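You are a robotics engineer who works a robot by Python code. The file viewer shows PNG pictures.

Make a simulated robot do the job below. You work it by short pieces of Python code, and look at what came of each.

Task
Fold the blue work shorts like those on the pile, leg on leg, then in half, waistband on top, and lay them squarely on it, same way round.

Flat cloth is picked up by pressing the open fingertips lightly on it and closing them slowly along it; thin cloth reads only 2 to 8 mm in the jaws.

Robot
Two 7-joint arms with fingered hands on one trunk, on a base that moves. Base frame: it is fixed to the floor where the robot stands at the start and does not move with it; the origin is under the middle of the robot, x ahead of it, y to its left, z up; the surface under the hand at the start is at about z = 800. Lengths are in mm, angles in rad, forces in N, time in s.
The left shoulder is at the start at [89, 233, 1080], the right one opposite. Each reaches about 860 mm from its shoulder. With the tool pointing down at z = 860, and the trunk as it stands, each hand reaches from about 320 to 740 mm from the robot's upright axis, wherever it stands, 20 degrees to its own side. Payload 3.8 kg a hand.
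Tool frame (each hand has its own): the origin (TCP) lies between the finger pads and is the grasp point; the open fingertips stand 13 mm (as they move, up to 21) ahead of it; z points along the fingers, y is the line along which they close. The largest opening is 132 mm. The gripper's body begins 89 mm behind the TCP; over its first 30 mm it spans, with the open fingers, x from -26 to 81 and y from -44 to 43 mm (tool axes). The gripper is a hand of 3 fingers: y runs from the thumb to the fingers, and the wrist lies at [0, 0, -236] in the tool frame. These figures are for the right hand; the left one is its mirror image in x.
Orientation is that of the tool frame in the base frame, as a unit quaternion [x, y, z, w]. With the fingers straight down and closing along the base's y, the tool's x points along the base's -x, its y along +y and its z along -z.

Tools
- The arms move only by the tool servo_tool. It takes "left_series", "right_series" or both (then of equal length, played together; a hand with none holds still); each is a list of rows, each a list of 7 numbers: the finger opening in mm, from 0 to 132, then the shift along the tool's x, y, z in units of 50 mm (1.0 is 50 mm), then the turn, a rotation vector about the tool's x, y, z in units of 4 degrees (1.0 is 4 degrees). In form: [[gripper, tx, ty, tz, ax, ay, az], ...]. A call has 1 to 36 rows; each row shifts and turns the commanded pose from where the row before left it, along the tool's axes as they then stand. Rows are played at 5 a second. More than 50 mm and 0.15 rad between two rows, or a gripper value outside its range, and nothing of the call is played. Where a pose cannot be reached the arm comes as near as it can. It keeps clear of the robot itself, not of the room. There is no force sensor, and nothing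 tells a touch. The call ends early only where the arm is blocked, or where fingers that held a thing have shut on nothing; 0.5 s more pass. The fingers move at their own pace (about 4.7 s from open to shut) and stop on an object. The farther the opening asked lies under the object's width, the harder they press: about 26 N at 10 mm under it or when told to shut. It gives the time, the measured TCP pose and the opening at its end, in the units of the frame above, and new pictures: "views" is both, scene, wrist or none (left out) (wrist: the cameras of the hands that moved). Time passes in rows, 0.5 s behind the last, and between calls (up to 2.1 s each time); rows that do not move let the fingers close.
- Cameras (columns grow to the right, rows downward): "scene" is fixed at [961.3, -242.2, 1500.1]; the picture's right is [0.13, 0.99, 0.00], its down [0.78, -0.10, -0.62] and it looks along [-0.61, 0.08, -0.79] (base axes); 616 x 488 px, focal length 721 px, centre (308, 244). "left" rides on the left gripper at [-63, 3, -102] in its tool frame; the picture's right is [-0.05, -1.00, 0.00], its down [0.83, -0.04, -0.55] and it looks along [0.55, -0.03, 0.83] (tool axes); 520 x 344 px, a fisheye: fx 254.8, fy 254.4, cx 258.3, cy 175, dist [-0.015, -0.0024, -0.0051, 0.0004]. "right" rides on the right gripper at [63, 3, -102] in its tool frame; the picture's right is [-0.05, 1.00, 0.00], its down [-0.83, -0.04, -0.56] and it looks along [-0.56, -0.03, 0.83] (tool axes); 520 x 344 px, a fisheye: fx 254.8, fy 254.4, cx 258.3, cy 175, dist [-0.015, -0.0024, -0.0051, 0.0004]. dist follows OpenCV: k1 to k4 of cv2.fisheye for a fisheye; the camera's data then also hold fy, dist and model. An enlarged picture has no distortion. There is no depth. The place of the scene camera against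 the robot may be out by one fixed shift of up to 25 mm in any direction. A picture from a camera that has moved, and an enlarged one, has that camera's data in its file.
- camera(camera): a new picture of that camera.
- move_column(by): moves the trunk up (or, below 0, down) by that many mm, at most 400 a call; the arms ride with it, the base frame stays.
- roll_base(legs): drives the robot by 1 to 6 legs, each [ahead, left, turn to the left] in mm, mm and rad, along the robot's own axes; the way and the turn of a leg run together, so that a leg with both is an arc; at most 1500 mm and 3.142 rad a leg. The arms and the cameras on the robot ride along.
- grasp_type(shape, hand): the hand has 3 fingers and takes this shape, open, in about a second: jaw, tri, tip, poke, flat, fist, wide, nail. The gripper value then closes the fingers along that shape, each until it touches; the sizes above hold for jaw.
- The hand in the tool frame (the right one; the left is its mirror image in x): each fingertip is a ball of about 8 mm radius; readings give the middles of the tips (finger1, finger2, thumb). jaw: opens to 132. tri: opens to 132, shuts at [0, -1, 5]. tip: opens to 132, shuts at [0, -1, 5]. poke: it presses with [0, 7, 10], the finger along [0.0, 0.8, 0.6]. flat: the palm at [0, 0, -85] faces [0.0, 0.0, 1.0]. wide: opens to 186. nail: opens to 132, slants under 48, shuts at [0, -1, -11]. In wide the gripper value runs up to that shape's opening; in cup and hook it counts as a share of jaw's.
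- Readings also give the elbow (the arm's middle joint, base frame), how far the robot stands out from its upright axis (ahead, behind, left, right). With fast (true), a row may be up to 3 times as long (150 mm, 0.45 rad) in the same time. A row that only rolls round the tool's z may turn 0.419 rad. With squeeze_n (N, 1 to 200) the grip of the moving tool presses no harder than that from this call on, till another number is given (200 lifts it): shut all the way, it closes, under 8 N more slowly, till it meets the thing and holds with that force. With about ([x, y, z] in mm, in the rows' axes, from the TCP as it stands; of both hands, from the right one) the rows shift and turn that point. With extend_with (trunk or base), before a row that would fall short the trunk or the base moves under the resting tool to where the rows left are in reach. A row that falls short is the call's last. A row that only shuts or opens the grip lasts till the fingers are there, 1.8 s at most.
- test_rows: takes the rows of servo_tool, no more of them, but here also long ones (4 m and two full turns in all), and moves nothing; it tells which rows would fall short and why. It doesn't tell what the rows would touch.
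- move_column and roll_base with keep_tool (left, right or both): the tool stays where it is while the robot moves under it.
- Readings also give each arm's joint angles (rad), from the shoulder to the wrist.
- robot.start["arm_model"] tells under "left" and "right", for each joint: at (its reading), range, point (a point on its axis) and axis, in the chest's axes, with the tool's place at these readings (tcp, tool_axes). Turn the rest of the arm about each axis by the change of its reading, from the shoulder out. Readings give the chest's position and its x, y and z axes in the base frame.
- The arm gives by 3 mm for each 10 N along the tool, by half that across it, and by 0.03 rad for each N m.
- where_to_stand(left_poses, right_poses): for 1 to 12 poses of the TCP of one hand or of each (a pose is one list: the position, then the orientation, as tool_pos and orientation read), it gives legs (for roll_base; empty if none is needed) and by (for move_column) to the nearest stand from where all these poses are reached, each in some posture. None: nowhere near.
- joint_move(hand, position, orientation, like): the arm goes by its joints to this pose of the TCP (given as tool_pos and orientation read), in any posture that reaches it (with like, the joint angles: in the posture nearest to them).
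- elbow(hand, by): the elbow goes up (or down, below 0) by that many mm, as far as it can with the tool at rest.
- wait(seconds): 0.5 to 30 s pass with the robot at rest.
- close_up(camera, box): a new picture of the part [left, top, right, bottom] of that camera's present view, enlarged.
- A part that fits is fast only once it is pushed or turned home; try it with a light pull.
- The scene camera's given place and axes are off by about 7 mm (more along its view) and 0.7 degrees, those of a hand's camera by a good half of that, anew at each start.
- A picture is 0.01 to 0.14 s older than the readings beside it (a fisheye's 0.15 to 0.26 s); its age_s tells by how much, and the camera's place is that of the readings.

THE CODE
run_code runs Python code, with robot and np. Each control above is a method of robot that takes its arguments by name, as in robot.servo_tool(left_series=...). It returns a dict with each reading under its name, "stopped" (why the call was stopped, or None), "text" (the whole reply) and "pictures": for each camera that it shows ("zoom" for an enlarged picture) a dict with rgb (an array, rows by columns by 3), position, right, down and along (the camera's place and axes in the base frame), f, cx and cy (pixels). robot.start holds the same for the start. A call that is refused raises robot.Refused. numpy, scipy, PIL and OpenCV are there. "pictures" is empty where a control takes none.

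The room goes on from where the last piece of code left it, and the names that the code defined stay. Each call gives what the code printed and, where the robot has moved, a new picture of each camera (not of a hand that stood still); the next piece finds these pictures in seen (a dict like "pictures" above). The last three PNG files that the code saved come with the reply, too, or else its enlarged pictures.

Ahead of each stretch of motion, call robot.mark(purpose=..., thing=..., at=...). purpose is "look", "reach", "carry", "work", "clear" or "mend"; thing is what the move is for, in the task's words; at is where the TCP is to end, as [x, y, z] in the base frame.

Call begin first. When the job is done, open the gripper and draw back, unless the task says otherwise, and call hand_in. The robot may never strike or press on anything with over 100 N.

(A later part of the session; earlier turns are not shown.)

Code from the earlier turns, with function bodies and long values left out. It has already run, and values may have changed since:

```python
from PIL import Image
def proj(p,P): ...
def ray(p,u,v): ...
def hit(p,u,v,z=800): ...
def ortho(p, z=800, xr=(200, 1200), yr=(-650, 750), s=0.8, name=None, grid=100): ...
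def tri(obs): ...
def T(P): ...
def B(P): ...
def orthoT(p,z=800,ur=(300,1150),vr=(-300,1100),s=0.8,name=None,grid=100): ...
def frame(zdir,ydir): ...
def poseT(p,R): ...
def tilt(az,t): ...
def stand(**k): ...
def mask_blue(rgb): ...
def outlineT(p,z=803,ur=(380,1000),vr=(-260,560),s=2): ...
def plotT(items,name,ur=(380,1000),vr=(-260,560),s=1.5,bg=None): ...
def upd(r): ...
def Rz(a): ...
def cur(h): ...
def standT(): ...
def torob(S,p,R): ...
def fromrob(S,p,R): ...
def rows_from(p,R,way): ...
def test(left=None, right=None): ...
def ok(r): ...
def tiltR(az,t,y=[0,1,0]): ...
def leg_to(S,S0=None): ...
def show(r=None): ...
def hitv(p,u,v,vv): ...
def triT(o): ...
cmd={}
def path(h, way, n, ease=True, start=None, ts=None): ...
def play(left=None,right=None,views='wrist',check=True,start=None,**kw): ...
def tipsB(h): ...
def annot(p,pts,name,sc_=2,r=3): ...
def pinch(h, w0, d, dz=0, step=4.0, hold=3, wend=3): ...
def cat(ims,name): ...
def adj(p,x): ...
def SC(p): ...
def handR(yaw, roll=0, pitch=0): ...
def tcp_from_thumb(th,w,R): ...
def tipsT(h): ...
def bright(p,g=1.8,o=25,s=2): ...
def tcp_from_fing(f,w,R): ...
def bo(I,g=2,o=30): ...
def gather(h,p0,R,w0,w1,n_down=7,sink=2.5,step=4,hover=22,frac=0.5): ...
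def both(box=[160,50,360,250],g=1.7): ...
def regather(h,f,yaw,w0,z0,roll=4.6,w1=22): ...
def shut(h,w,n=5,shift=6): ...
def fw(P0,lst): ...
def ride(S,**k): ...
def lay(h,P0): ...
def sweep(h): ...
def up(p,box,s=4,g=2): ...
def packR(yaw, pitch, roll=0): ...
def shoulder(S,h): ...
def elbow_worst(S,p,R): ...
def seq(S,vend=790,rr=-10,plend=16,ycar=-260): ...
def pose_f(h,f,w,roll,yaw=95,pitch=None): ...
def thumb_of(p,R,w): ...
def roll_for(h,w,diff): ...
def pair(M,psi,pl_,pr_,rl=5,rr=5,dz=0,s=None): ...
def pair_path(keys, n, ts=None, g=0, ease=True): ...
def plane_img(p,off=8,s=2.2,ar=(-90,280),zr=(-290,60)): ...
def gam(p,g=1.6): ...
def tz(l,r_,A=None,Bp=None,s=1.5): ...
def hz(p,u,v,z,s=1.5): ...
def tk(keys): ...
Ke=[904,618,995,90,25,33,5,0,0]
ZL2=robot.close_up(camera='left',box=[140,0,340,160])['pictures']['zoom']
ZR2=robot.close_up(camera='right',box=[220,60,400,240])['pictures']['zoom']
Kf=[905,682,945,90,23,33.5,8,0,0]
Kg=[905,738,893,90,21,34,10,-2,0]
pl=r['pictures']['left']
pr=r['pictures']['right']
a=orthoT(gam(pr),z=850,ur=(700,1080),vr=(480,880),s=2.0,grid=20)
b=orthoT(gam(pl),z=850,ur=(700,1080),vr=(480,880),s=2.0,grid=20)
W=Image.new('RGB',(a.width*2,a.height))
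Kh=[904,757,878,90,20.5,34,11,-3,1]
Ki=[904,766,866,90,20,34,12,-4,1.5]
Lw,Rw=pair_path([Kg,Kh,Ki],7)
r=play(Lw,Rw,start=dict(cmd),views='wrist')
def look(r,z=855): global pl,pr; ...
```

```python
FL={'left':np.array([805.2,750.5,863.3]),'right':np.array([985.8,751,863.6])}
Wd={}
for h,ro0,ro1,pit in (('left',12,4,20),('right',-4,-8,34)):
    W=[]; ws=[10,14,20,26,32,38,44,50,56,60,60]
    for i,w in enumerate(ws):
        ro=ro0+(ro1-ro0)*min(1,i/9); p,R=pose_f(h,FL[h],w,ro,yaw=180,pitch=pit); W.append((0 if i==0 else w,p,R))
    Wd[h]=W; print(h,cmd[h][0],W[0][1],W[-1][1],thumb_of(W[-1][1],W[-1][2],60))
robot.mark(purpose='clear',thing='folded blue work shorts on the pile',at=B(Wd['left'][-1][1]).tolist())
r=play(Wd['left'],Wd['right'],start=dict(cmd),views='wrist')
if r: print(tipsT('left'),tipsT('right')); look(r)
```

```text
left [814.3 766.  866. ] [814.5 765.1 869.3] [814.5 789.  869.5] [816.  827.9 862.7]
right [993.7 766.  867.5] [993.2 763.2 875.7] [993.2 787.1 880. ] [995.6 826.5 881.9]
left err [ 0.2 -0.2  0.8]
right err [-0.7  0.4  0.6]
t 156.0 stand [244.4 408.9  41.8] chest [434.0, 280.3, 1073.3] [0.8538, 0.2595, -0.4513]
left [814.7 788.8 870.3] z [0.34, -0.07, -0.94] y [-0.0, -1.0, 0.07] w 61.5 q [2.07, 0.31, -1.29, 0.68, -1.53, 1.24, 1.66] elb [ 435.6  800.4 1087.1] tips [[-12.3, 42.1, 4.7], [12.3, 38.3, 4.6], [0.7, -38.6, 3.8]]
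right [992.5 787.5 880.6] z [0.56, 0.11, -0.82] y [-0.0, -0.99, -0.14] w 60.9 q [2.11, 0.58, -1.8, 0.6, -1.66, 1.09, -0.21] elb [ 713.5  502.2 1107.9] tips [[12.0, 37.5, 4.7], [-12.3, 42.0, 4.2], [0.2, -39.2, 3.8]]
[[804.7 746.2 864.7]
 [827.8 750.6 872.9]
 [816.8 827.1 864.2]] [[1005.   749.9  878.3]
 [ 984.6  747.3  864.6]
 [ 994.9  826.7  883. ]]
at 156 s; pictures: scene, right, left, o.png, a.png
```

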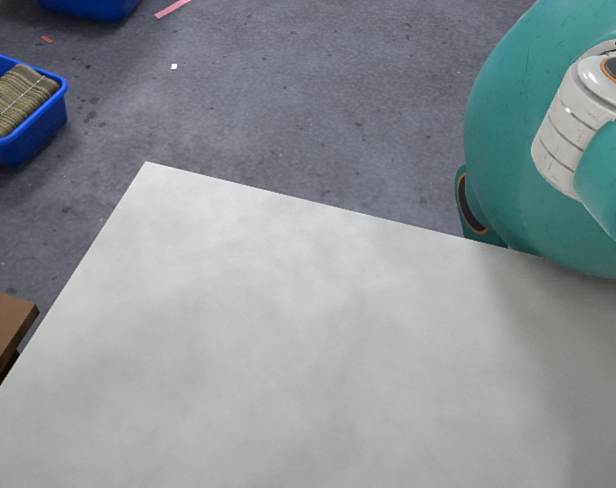

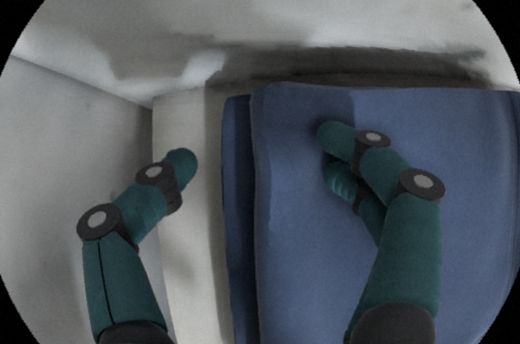

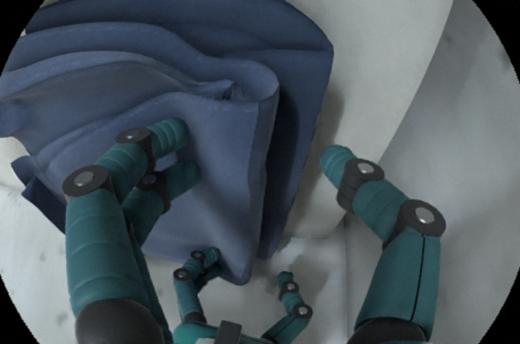

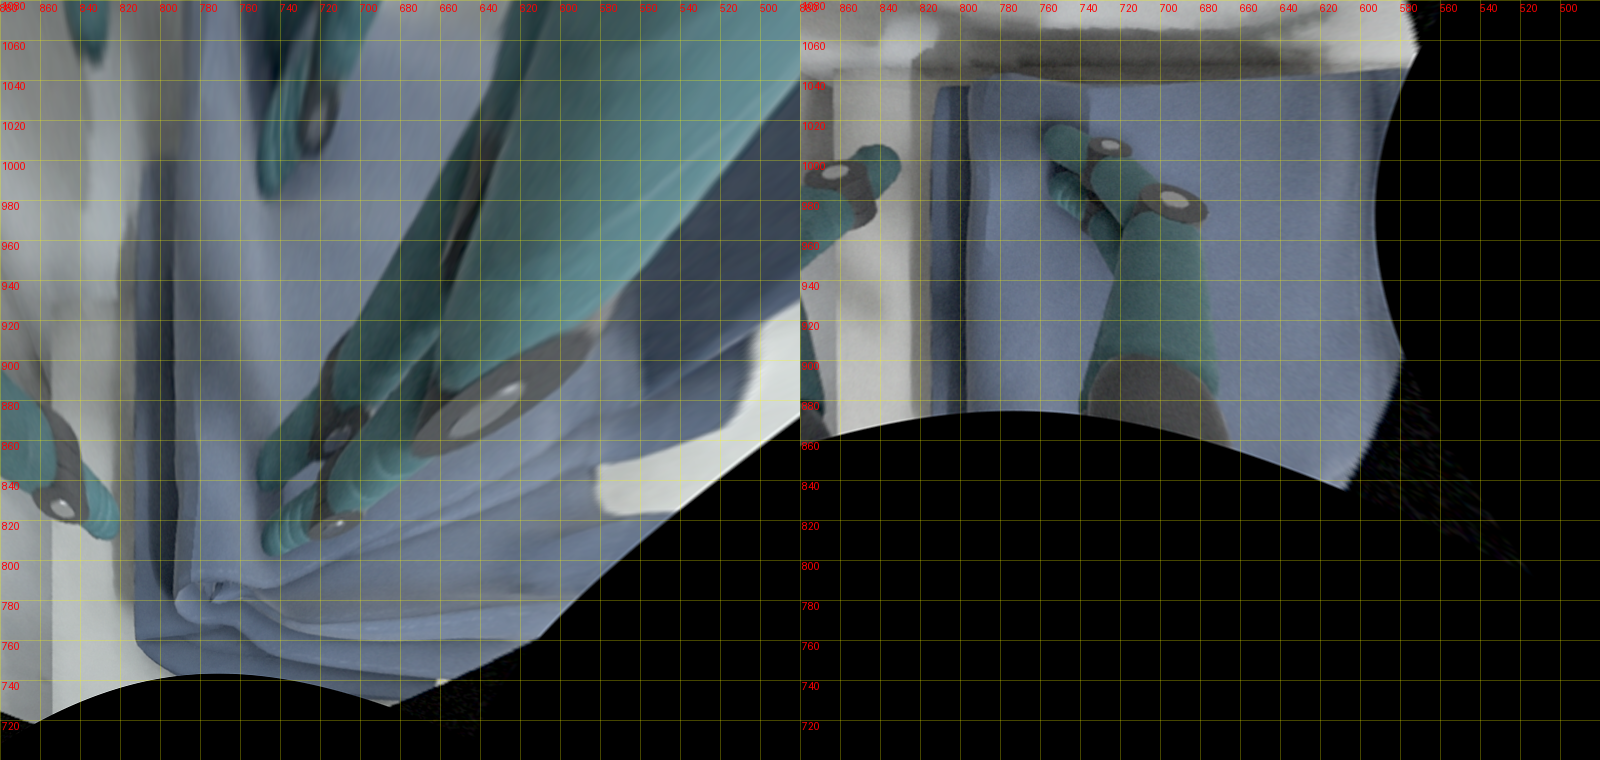

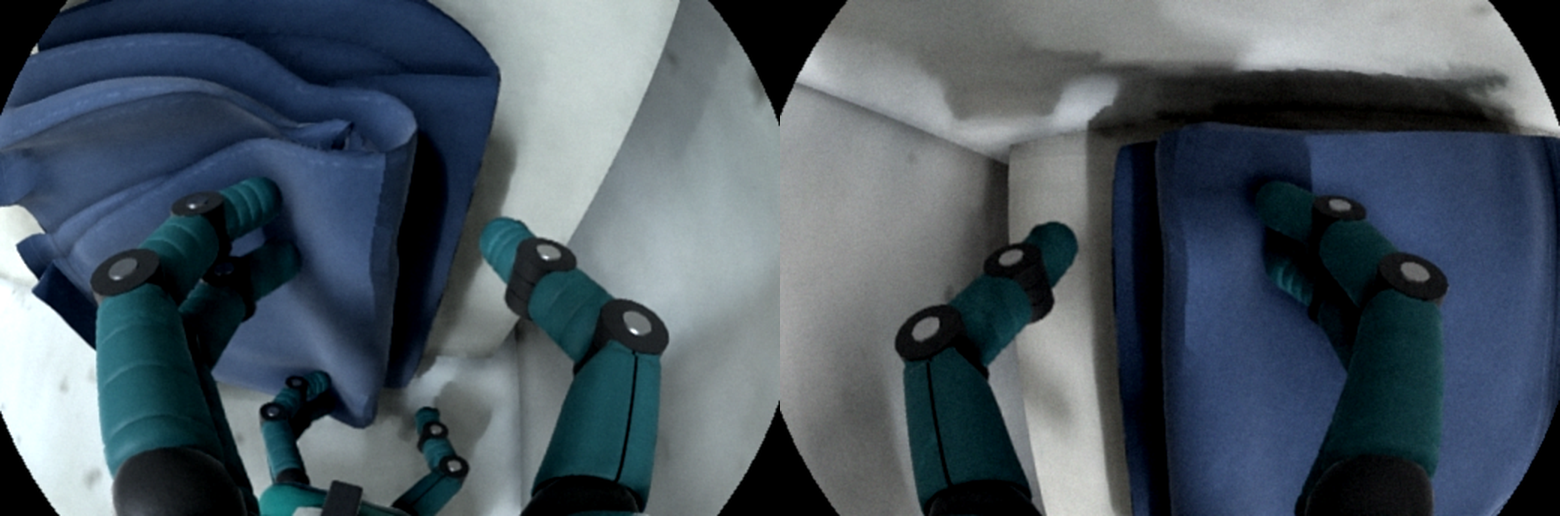

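```python
pl0,Rl0=cmd['left']; pr0,Rr0=cmd['right']
eL=np.array([745,665,1045.]); eR=np.array([900,640,1050.])
robot.mark(purpose='clear',thing='folded blue work shorts on the pile',at=B(eL).tolist())
Lw=path('left',[(60,pl0+[-2,-2,40],Rl0),(60,eL,packR(172,14,2))],14,start=cmd['left'])
Rw=path('right',[(60,pr0+[-3,-2,40],Rr0),(60,eR,packR(172,30,-2))],14,start=cmd['right'])
r=play(Lw,Rw,start=dict(cmd),views='wrist')
if r: look(r)
```

```text
left err [0.1 0.1 0.1]
right err [ 0.5  0.1 -0.3]
t 159.4 stand [244.4 408.9  41.8] chest [434.7, 280.1, 1072.6] [0.853, 0.2593, -0.453]
left [ 745.1  665.1 1045.1] z [0.24, -0.06, -0.97] y [-0.14, -0.99, 0.03] w 59.2 q [2.37, 0.38, -1.21, 1.03, -1.4, 1.58, 1.91] elb [ 421.8  787.4 1192. ] tips [[-12.3, 37.6, 5.9], [12.3, 38.3, 4.6], [0.7, -38.6, 3.8]]
right [ 900.5  640.1 1049.7] z [0.5, -0.04, -0.87] y [-0.14, -0.99, -0.04] w 59.2 q [2.53, 1.1, -1.82, 1.45, -1.57, 1.56, 0.1] elb [ 740.   353.3 1247.1] tips [[12.0, 37.5, 4.7], [-11.2, 38.3, 6.0], [0.2, -39.2, 3.8]]
at 159 s; pictures: scene, right, left, o.png, a.png
```

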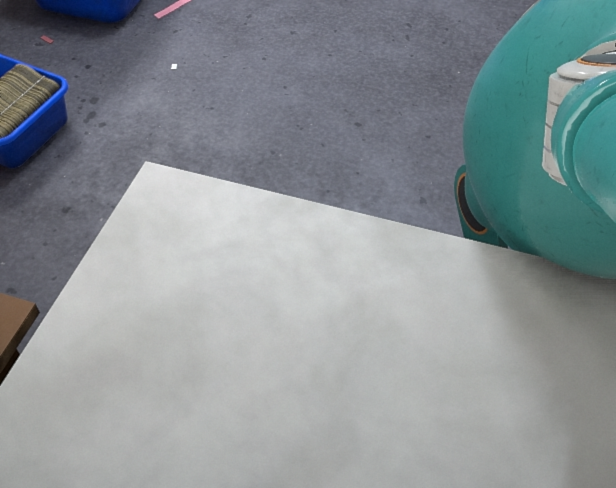

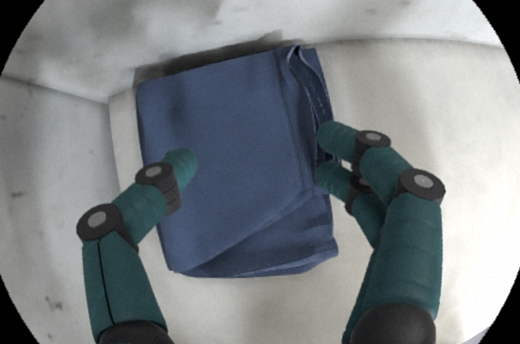

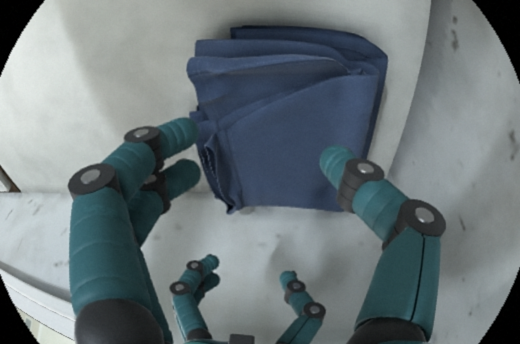

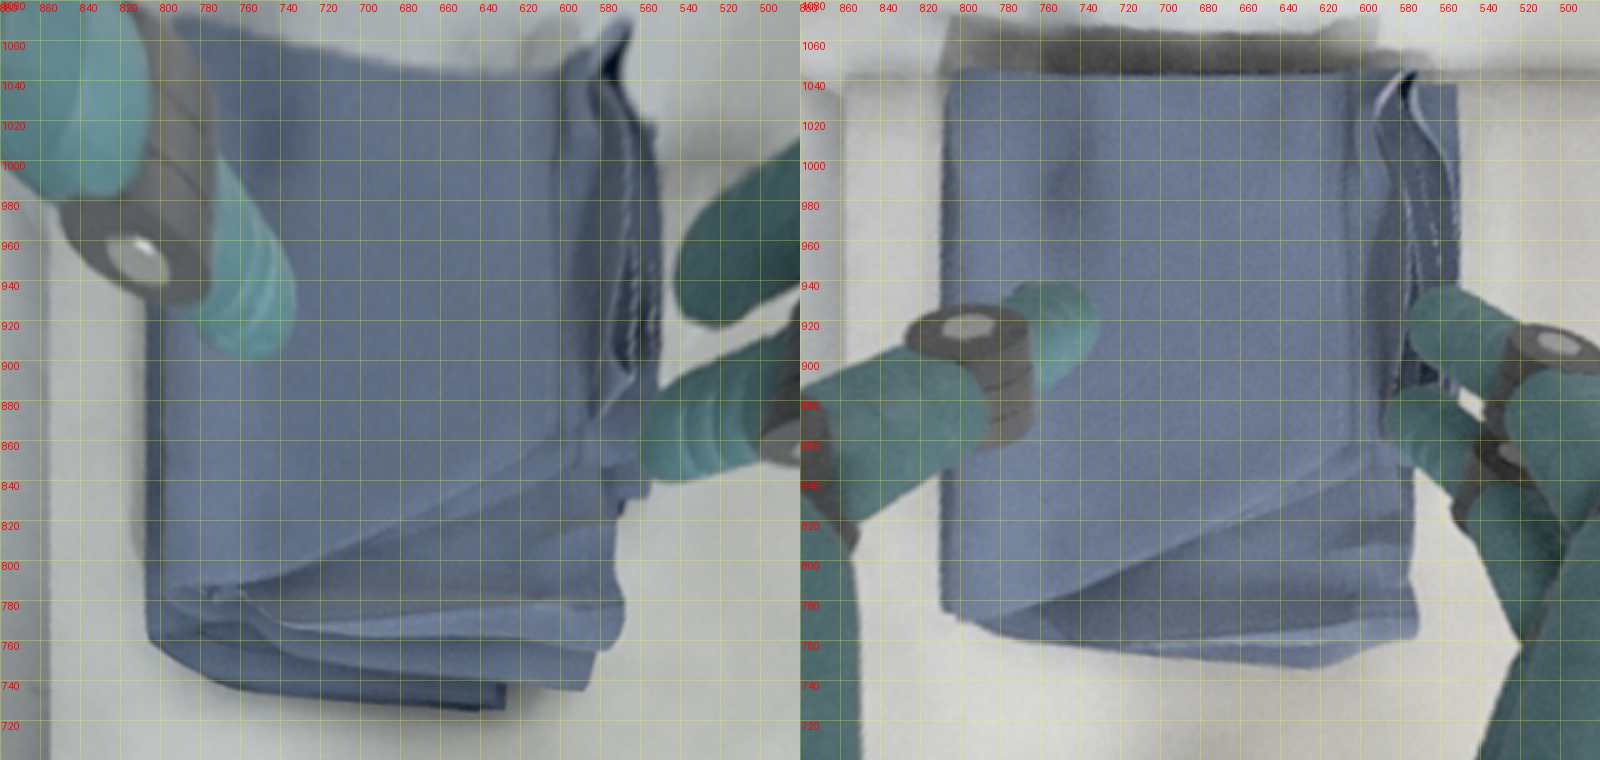

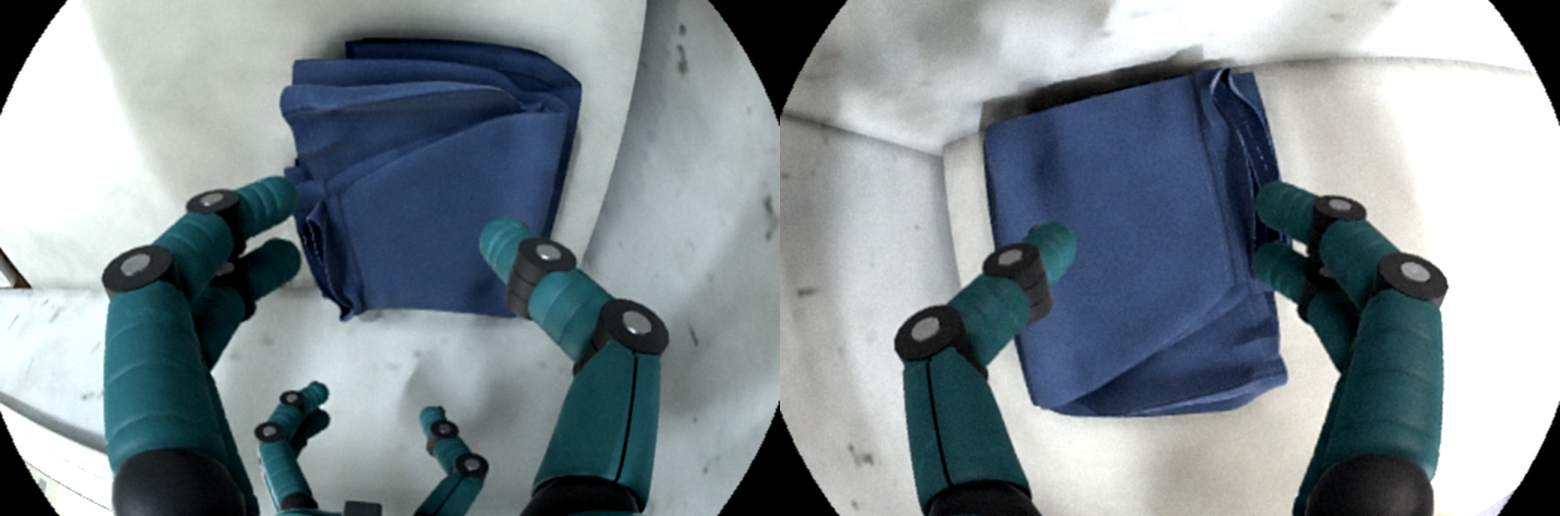

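```python
ZL3=robot.close_up(camera='left',box=[150,90,290,230])['pictures']['zoom']
ZR3=robot.close_up(camera='right',box=[220,30,400,210])['pictures']['zoom']
cat([bright(ZL3,1.9,s=1.5),bright(ZR3,1.9,s=1.5)],'a.png')
ZL4=robot.close_up(camera='left',box=[170,10,400,230])['pictures']['zoom']
ZR4=robot.close_up(camera='right',box=[110,30,360,290])['pictures']['zoom']
cat([bright(ZL4,1.9,s=1.5),bright(ZR4,1.9,s=1.5)],'b.png')
```

```text
at 159 s; pictures: a.png, b.png
```

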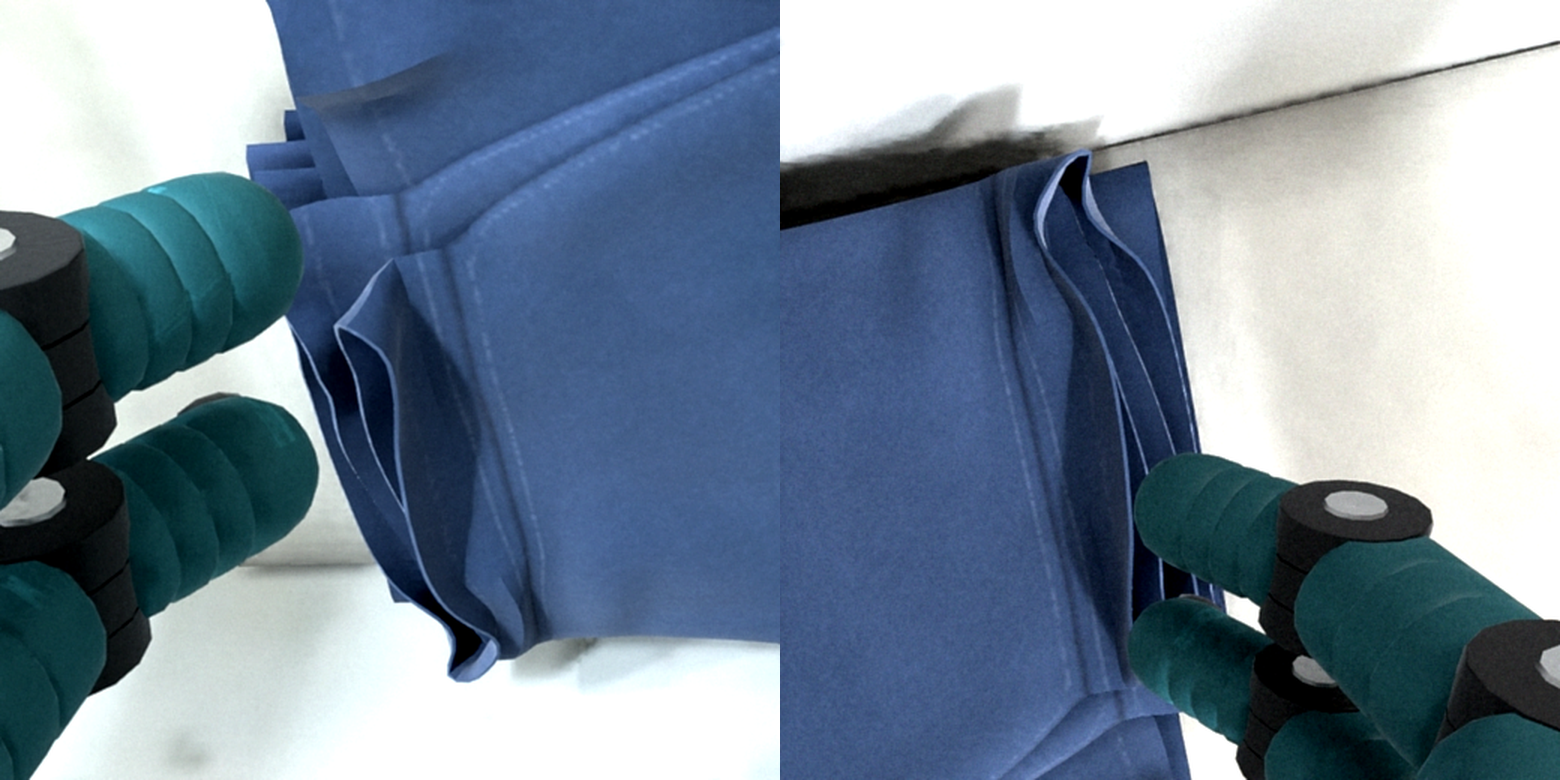

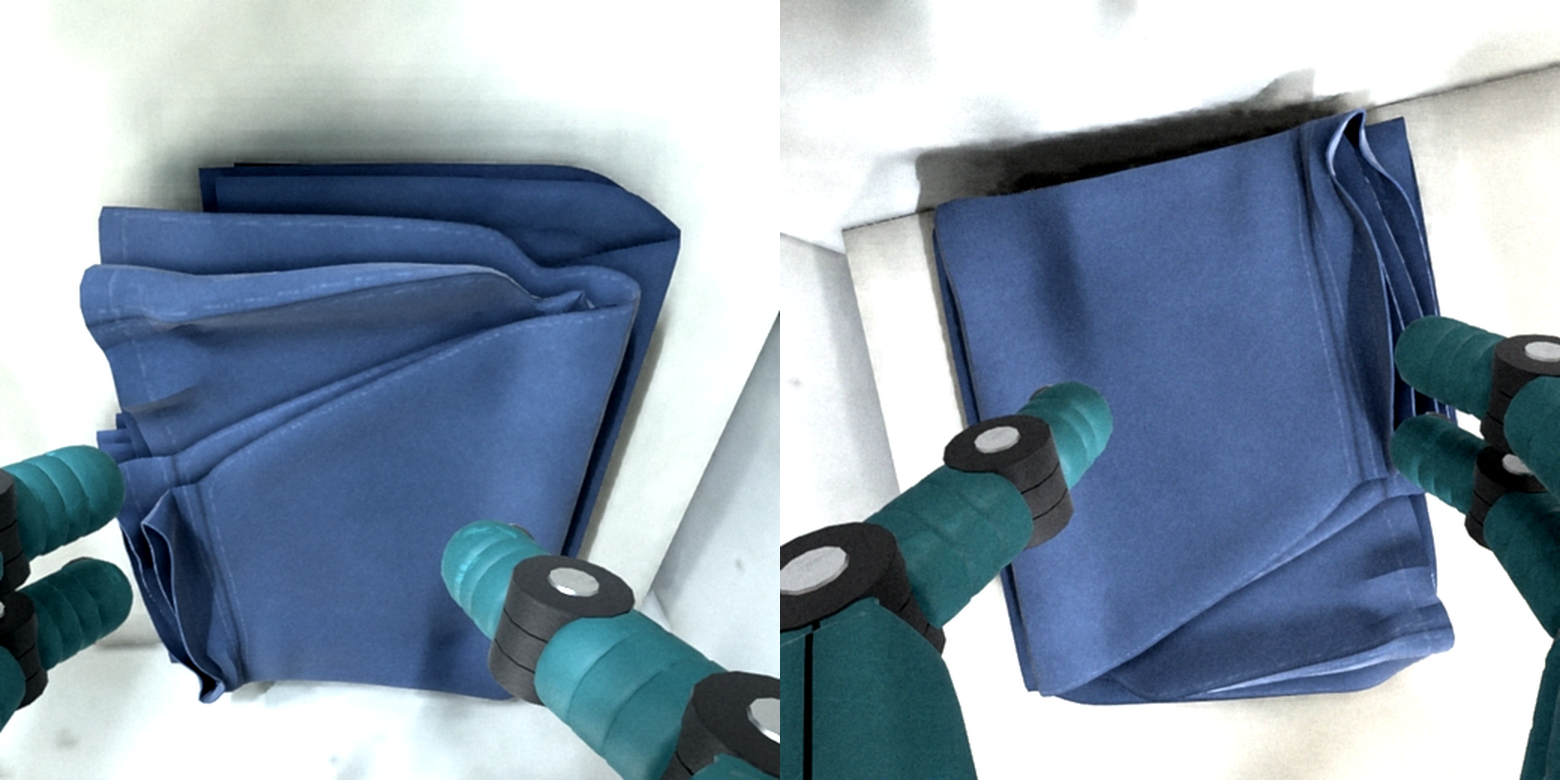

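```python
t3=lambda l,r_: tz(l,r_,ZL3,ZR3)
print('far band tip',t3((458,681),(1085,152)))
print('far seam end',t3((500,660),(1005,170)))
print('upper seam near end',t3((445,248),(1090,692)))
print('lower seam near end',t3((400,194),(1128,718)))
print('kink upper ply',t3((497,645),(1036,222)))
print('pile band corner',t3((393,602),(1146,162)))
t4=lambda l,r_: tz(l,r_,ZL4,ZR4)
print('hem corner top leg',t4((86,268),(1451,648)))
print('fold near end',t4((632,308),(1058,692)))
print('pile near-left',t4((680,236),(1030,688)))
print('crease',t4((140,410),(1428,552)))
# the raised edge of the top ply, by epipolar search: intersect the right camera's rays with heights
for (u,v) in [(1075,290),(1110,360),(1125,430),(1130,520)]:
    out=[]
    for z in (860,870,880,890,900):
        P=hit(ZR3,(u-780)/1.5,v/1.5,z); q=proj(ZL3,P)*1.5; out.append((z,T(P)[:2].round(0).tolist(),q.round(0).tolist()))
    print((u,v),out)
```

```text
far band tip (array([1032.1,  576.9,  882.6]), array([0.7, 0.7]))
far seam end (array([1035.6,  596. ,  872.5]), array([4.9, 4.9]))
upper seam near end (array([859.5, 602.8, 863.9]), array([0.2, 0.2]))
lower seam near end (array([847. , 591.4, 856.8]), array([1.3, 1.3]))
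kink upper ply (array([1015.2,  594.3,  879.6]), array([0.4, 0.4]))
pile band corner (array([1043.2,  545.9,  839.2]), array([0.9, 0.9]))
hem corner top leg (array([757.7, 572.3, 849.3]), array([1., 1.]))
fold near end (array([777.6, 784.4, 875.2]), array([3.3, 3.3]))
pile near-left (array([767.6, 815. , 838.8]), array([0.5, 0.5]))
crease (array([816.6, 580.4, 862.7]), array([3.4, 3.4]))
(1075, 290) [(860, [998.0, 583.0], [464.0, 569.0]), (870, [994.0, 585.0], [463.0, 586.0]), (880, [991.0, 586.0], [463.0, 605.0]), (890, [988.0, 588.0], [462.0, 624.0]), (900, [985.0, 589.0], [462.0, 644.0])]
(1110, 360) [(860, [972.0, 575.0], [427.0, 520.0]), (870, [970.0, 577.0], [427.0, 539.0]), (880, [967.0, 579.0], [427.0, 559.0]), (890, [965.0, 581.0], [427.0, 580.0]), (900, [963.0, 583.0], [427.0, 602.0])]
(1125, 430) [(860, [947.0, 574.0], [409.0, 470.0]), (870, [946.0, 576.0], [409.0, 490.0]), (880, [944.0, 578.0], [409.0, 512.0]), (890, [943.0, 580.0], [409.0, 534.0]), (900, [941.0, 582.0], [410.0, 557.0])]
(1130, 520) [(860, [916.0, 578.0], [399.0, 398.0]), (870, [916.0, 580.0], [399.0, 421.0]), (880, [915.0, 582.0], [400.0, 445.0]), (890, [915.0, 583.0], [400.0, 469.0]), (900, [914.0, 585.0], [400.0, 495.0])]
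at 159 s; pictures: none, as the robot has not moved
```

```python
Rs_=packR(90,-4,0); print(Rs_.round(2))
U=958
Rw=path('right',[(84,[950,640,935],packR(105,0,0)),(84,[U,624,880],Rs_)],16,start=cmd['right'],ts=[0,0.72,1])
Rw2=path('right',[(84,[U,592,873],Rs_),(84,[U,566,863],Rs_)],9,start=(Rw[-1][1],Rw[-1][2]),ease=False)
t=robot.test_rows(right_series=rows_from(*cmd['right'],Rw+Rw2)); print(t['text'])
if ok(t):
    robot.mark(purpose='work',thing='waistband of the blue work shorts (smooth it flat)',at=B([U,566,863]).tolist())
    r=play(None,Rw+Rw2+[Rw2[-1]],start=dict(cmd),views='wrist')
    print(tipsT('right'))
    zl=robot.close_up(camera='left',box=[150,90,290,230])['pictures']['zoom']
    cat([bright(zl,1.9,s=1.5),bright(r['pictures']['right'],1.6,s=1.5)],'a.png')
```

```text
[[-0.  -1.   0. ]
 [-1.   0.   0.1]
 [-0.1  0.  -1. ]]
every row is in reach
right fingertips at the last pose, as now bent (base frame): [[1069.0, 111.0, 857.0], [1078.0, 133.0, 858.0], [1143.0, 90.0, 859.0]]
right err [-1.2  2.2  4.7]
t 164.8 stand [244.4 408.9  41.8] chest [433.5, 280.3, 1075.7] [0.8556, 0.26, -0.4477]
left [ 744.5  665.6 1044.8] z [0.24, -0.06, -0.97] y [-0.14, -0.99, 0.03] w 59.2 q [2.36, 0.38, -1.21, 1.03, -1.4, 1.58, 1.91] elb [ 421.5  788.2 1194. ] tips [[-12.3, 37.6, 5.9], [12.3, 38.3, 4.6], [0.7, -38.6, 3.8]]
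right [956.8 568.2 867.7] z [-0.01, 0.08, -1.0] y [-1.0, 0.0, 0.01] w 83.0 q [2.09, 1.22, -1.77, 1.13, -1.16, 1.31, 1.01] elb [ 782.2  312.4 1149.2] tips [[12.1, 49.7, 4.3], [-12.3, 49.5, 5.2], [0.1, -51.8, 3.7]]
[[ 907.   556.6  862.8]
 [ 907.3  581.   863.9]
 [1008.6  568.3  863.6]]
at 165 s; pictures: scene, right, a.png
```

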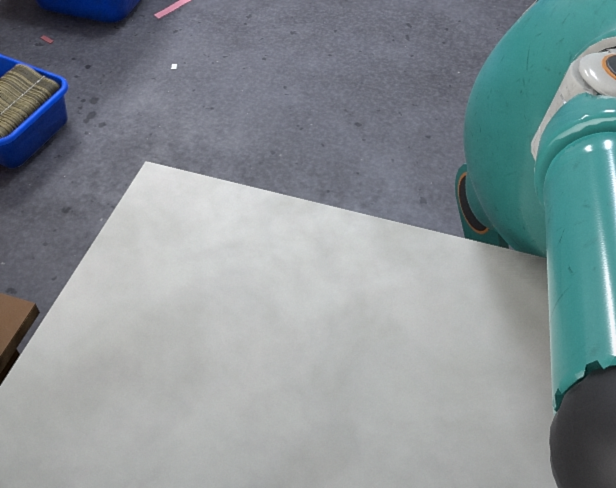

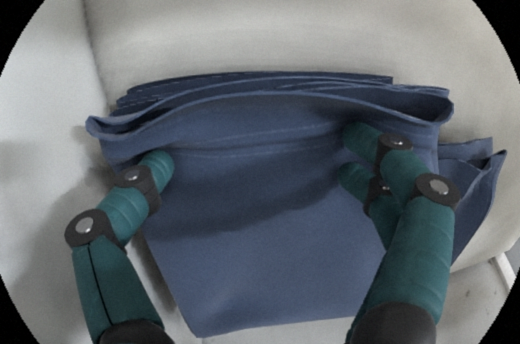

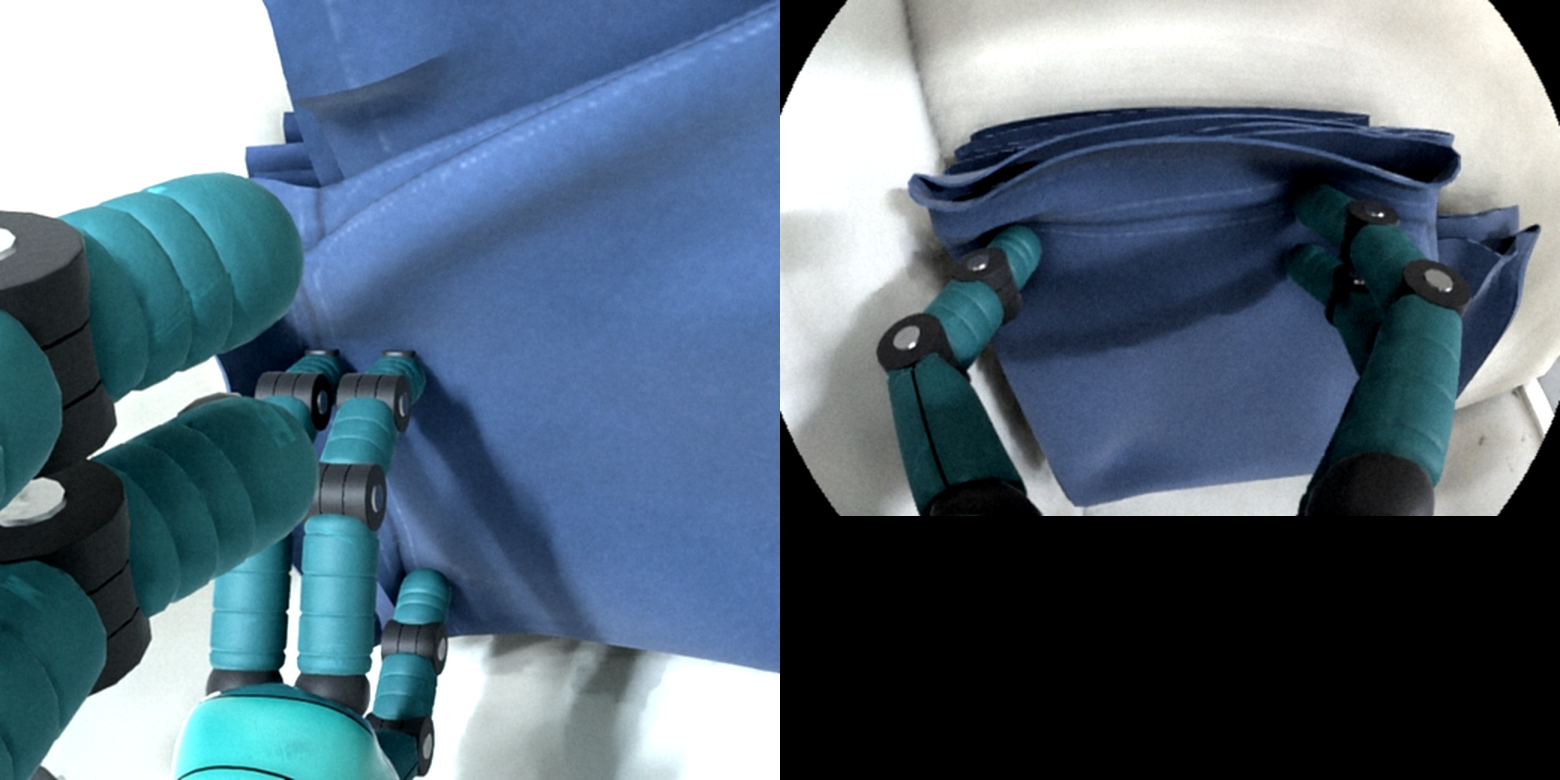

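```python
pr=seen['right']; pl=robot.camera(camera='left')['pictures']['left']
look({'pictures':{'left':pl,'right':pr}},z=860)
ZL5=robot.close_up(camera='left',box=[170,10,400,230])['pictures']['zoom']
ZR5=robot.close_up(camera='right',box=[60,40,480,340])['pictures']['zoom']
cat([bright(ZL5,1.9,s=1.5),bright(ZR5,1.9,s=1.5)],'b.png')
```

```text
at 165 s; pictures: o.png, a.png, b.png
```

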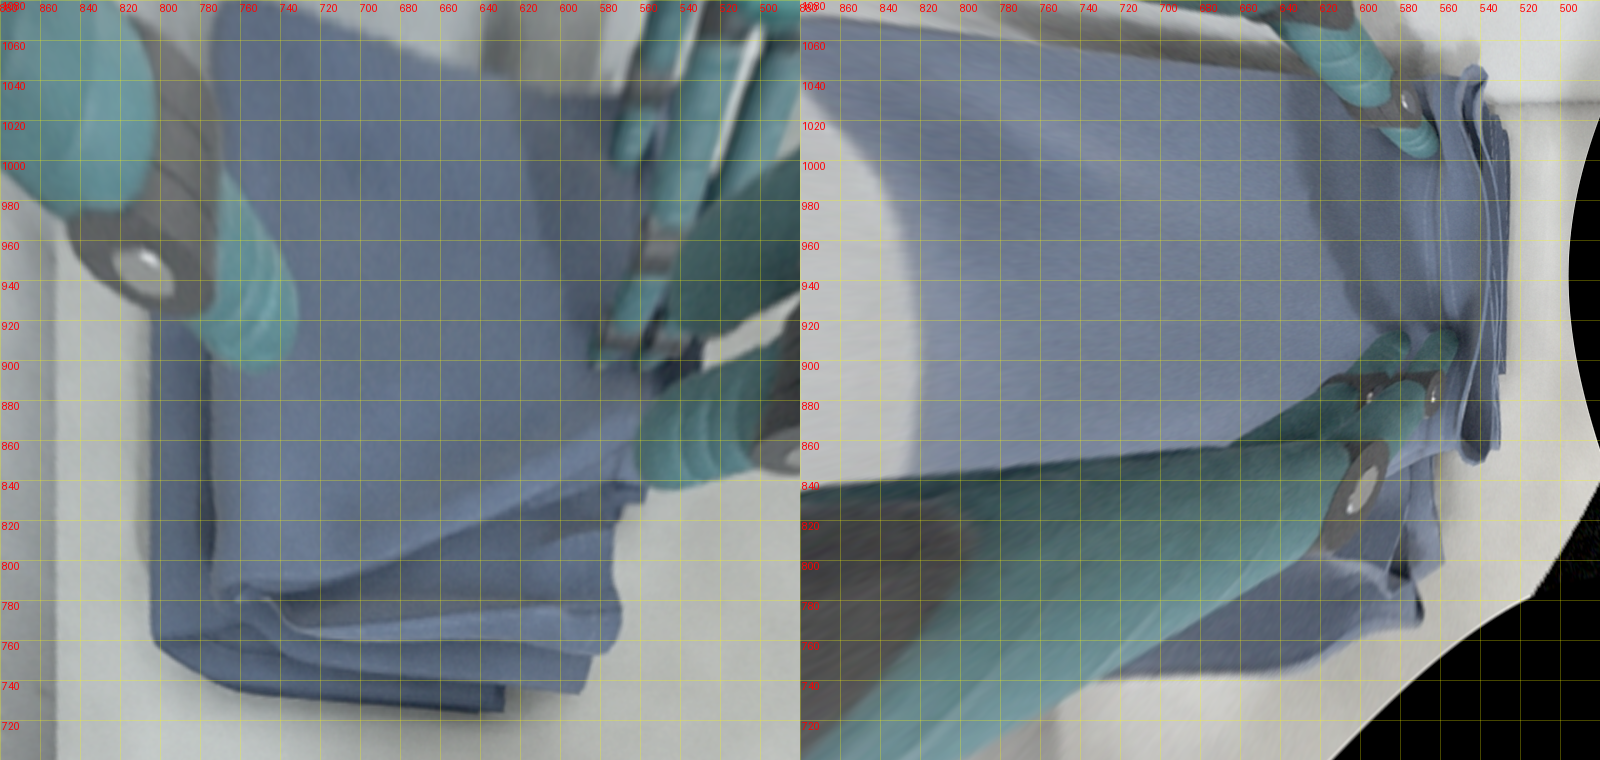

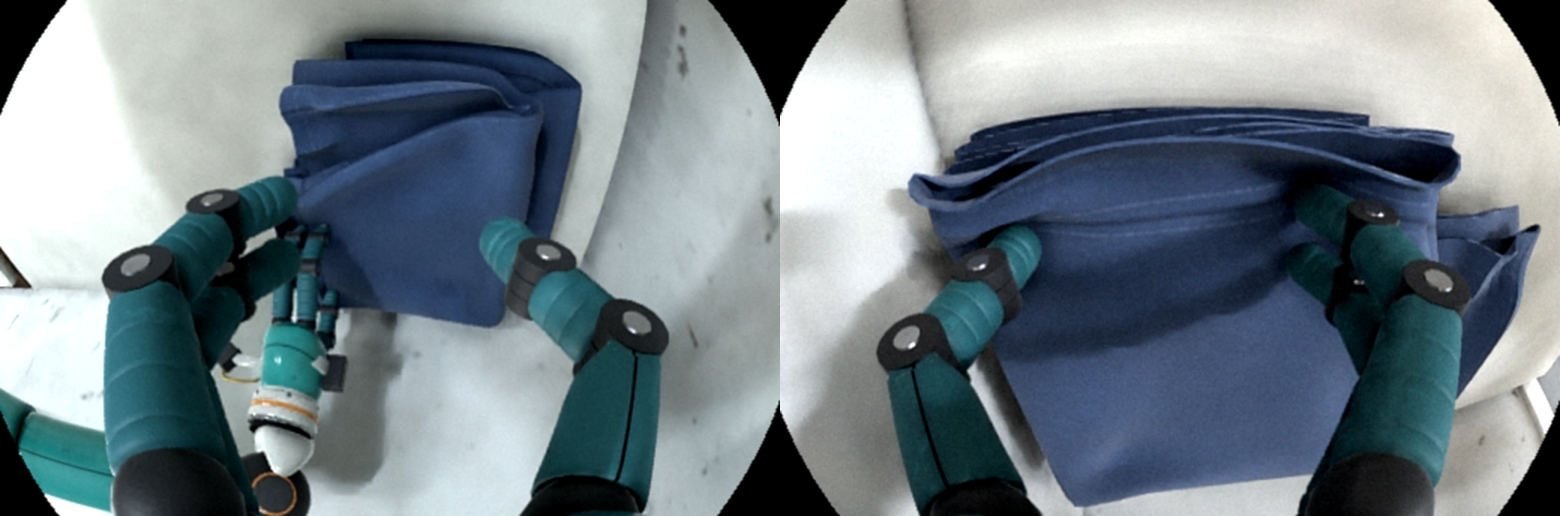

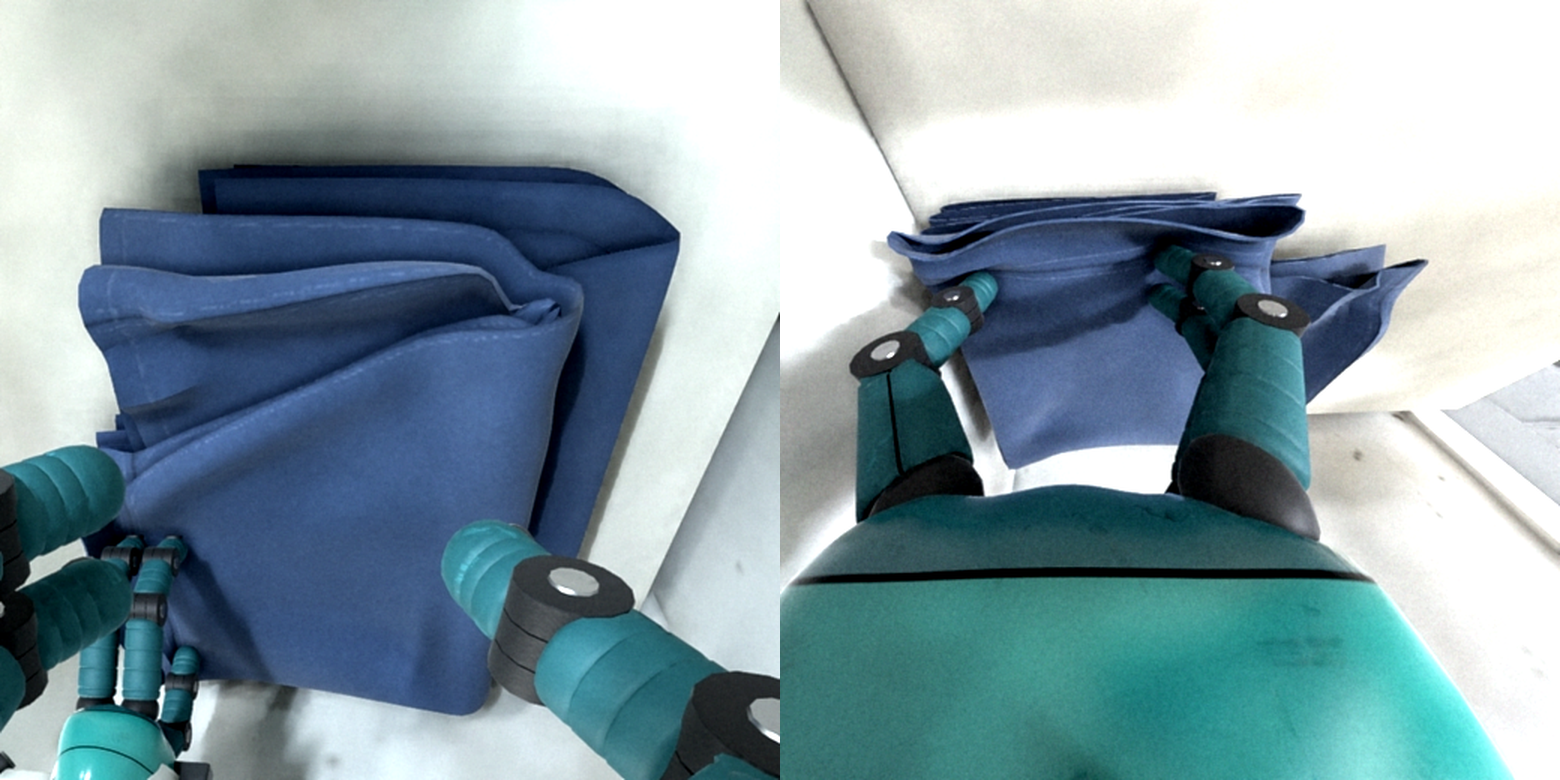

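```python
robot.mark(purpose='mend',thing='top layer of the blue work shorts (slide it back)',at=B([U,601,872]).tolist())
Rw=path('right',[(84,[U,573,867.5],Rs_),(84,[U,601,872],Rs_)],10,start=cmd['right'])
r=play(None,Rw,start=dict(cmd),views='wrist')
print(tipsT('right'))
pr=r['pictures']['right']; pl=robot.camera(camera='left')['pictures']['left']
look({'pictures':{'left':pl,'right':pr}},z=860)
ZL5=robot.close_up(camera='left',box=[170,10,400,230])['pictures']['zoom']
ZR5=robot.close_up(camera='right',box=[130,40,400,240])['pictures']['zoom']
cat([bright(ZL5,1.9,s=1.5),bright(ZR5,1.9,s=1.5)],'b.png')
```

```text
right err [-0.9 -0.5  0.7]
t 167.3 stand [244.4 408.9  41.8] chest [433.8, 279.8, 1075.5] [0.8554, 0.2601, -0.448]
left [ 745.1  665.1 1045. ] z [0.24, -0.06, -0.97] y [-0.14, -0.99, 0.03] w 59.2 q [2.36, 0.38, -1.21, 1.03, -1.4, 1.58, 1.91] elb [ 421.5  788.2 1194. ] tips [[-12.3, 37.6, 5.9], [12.3, 38.3, 4.6], [0.7, -38.6, 3.8]]
right [957.1 600.5 872.7] z [-0.0, 0.07, -1.0] y [-1.0, -0.0, 0.0] w 81.9 q [2.09, 1.12, -1.75, 1.01, -1.16, 1.35, 1.01] elb [ 779.3  347.4 1145. ] tips [[12.1, 49.7, 4.3], [-12.3, 49.5, 5.2], [0.1, -50.8, 4.0]]
[[ 907.4  588.7  867.8]
 [ 907.6  613.1  868.6]
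 [1007.9  600.8  868.5]]
at 167 s; pictures: scene, right, o.png, a.png, b.png
```

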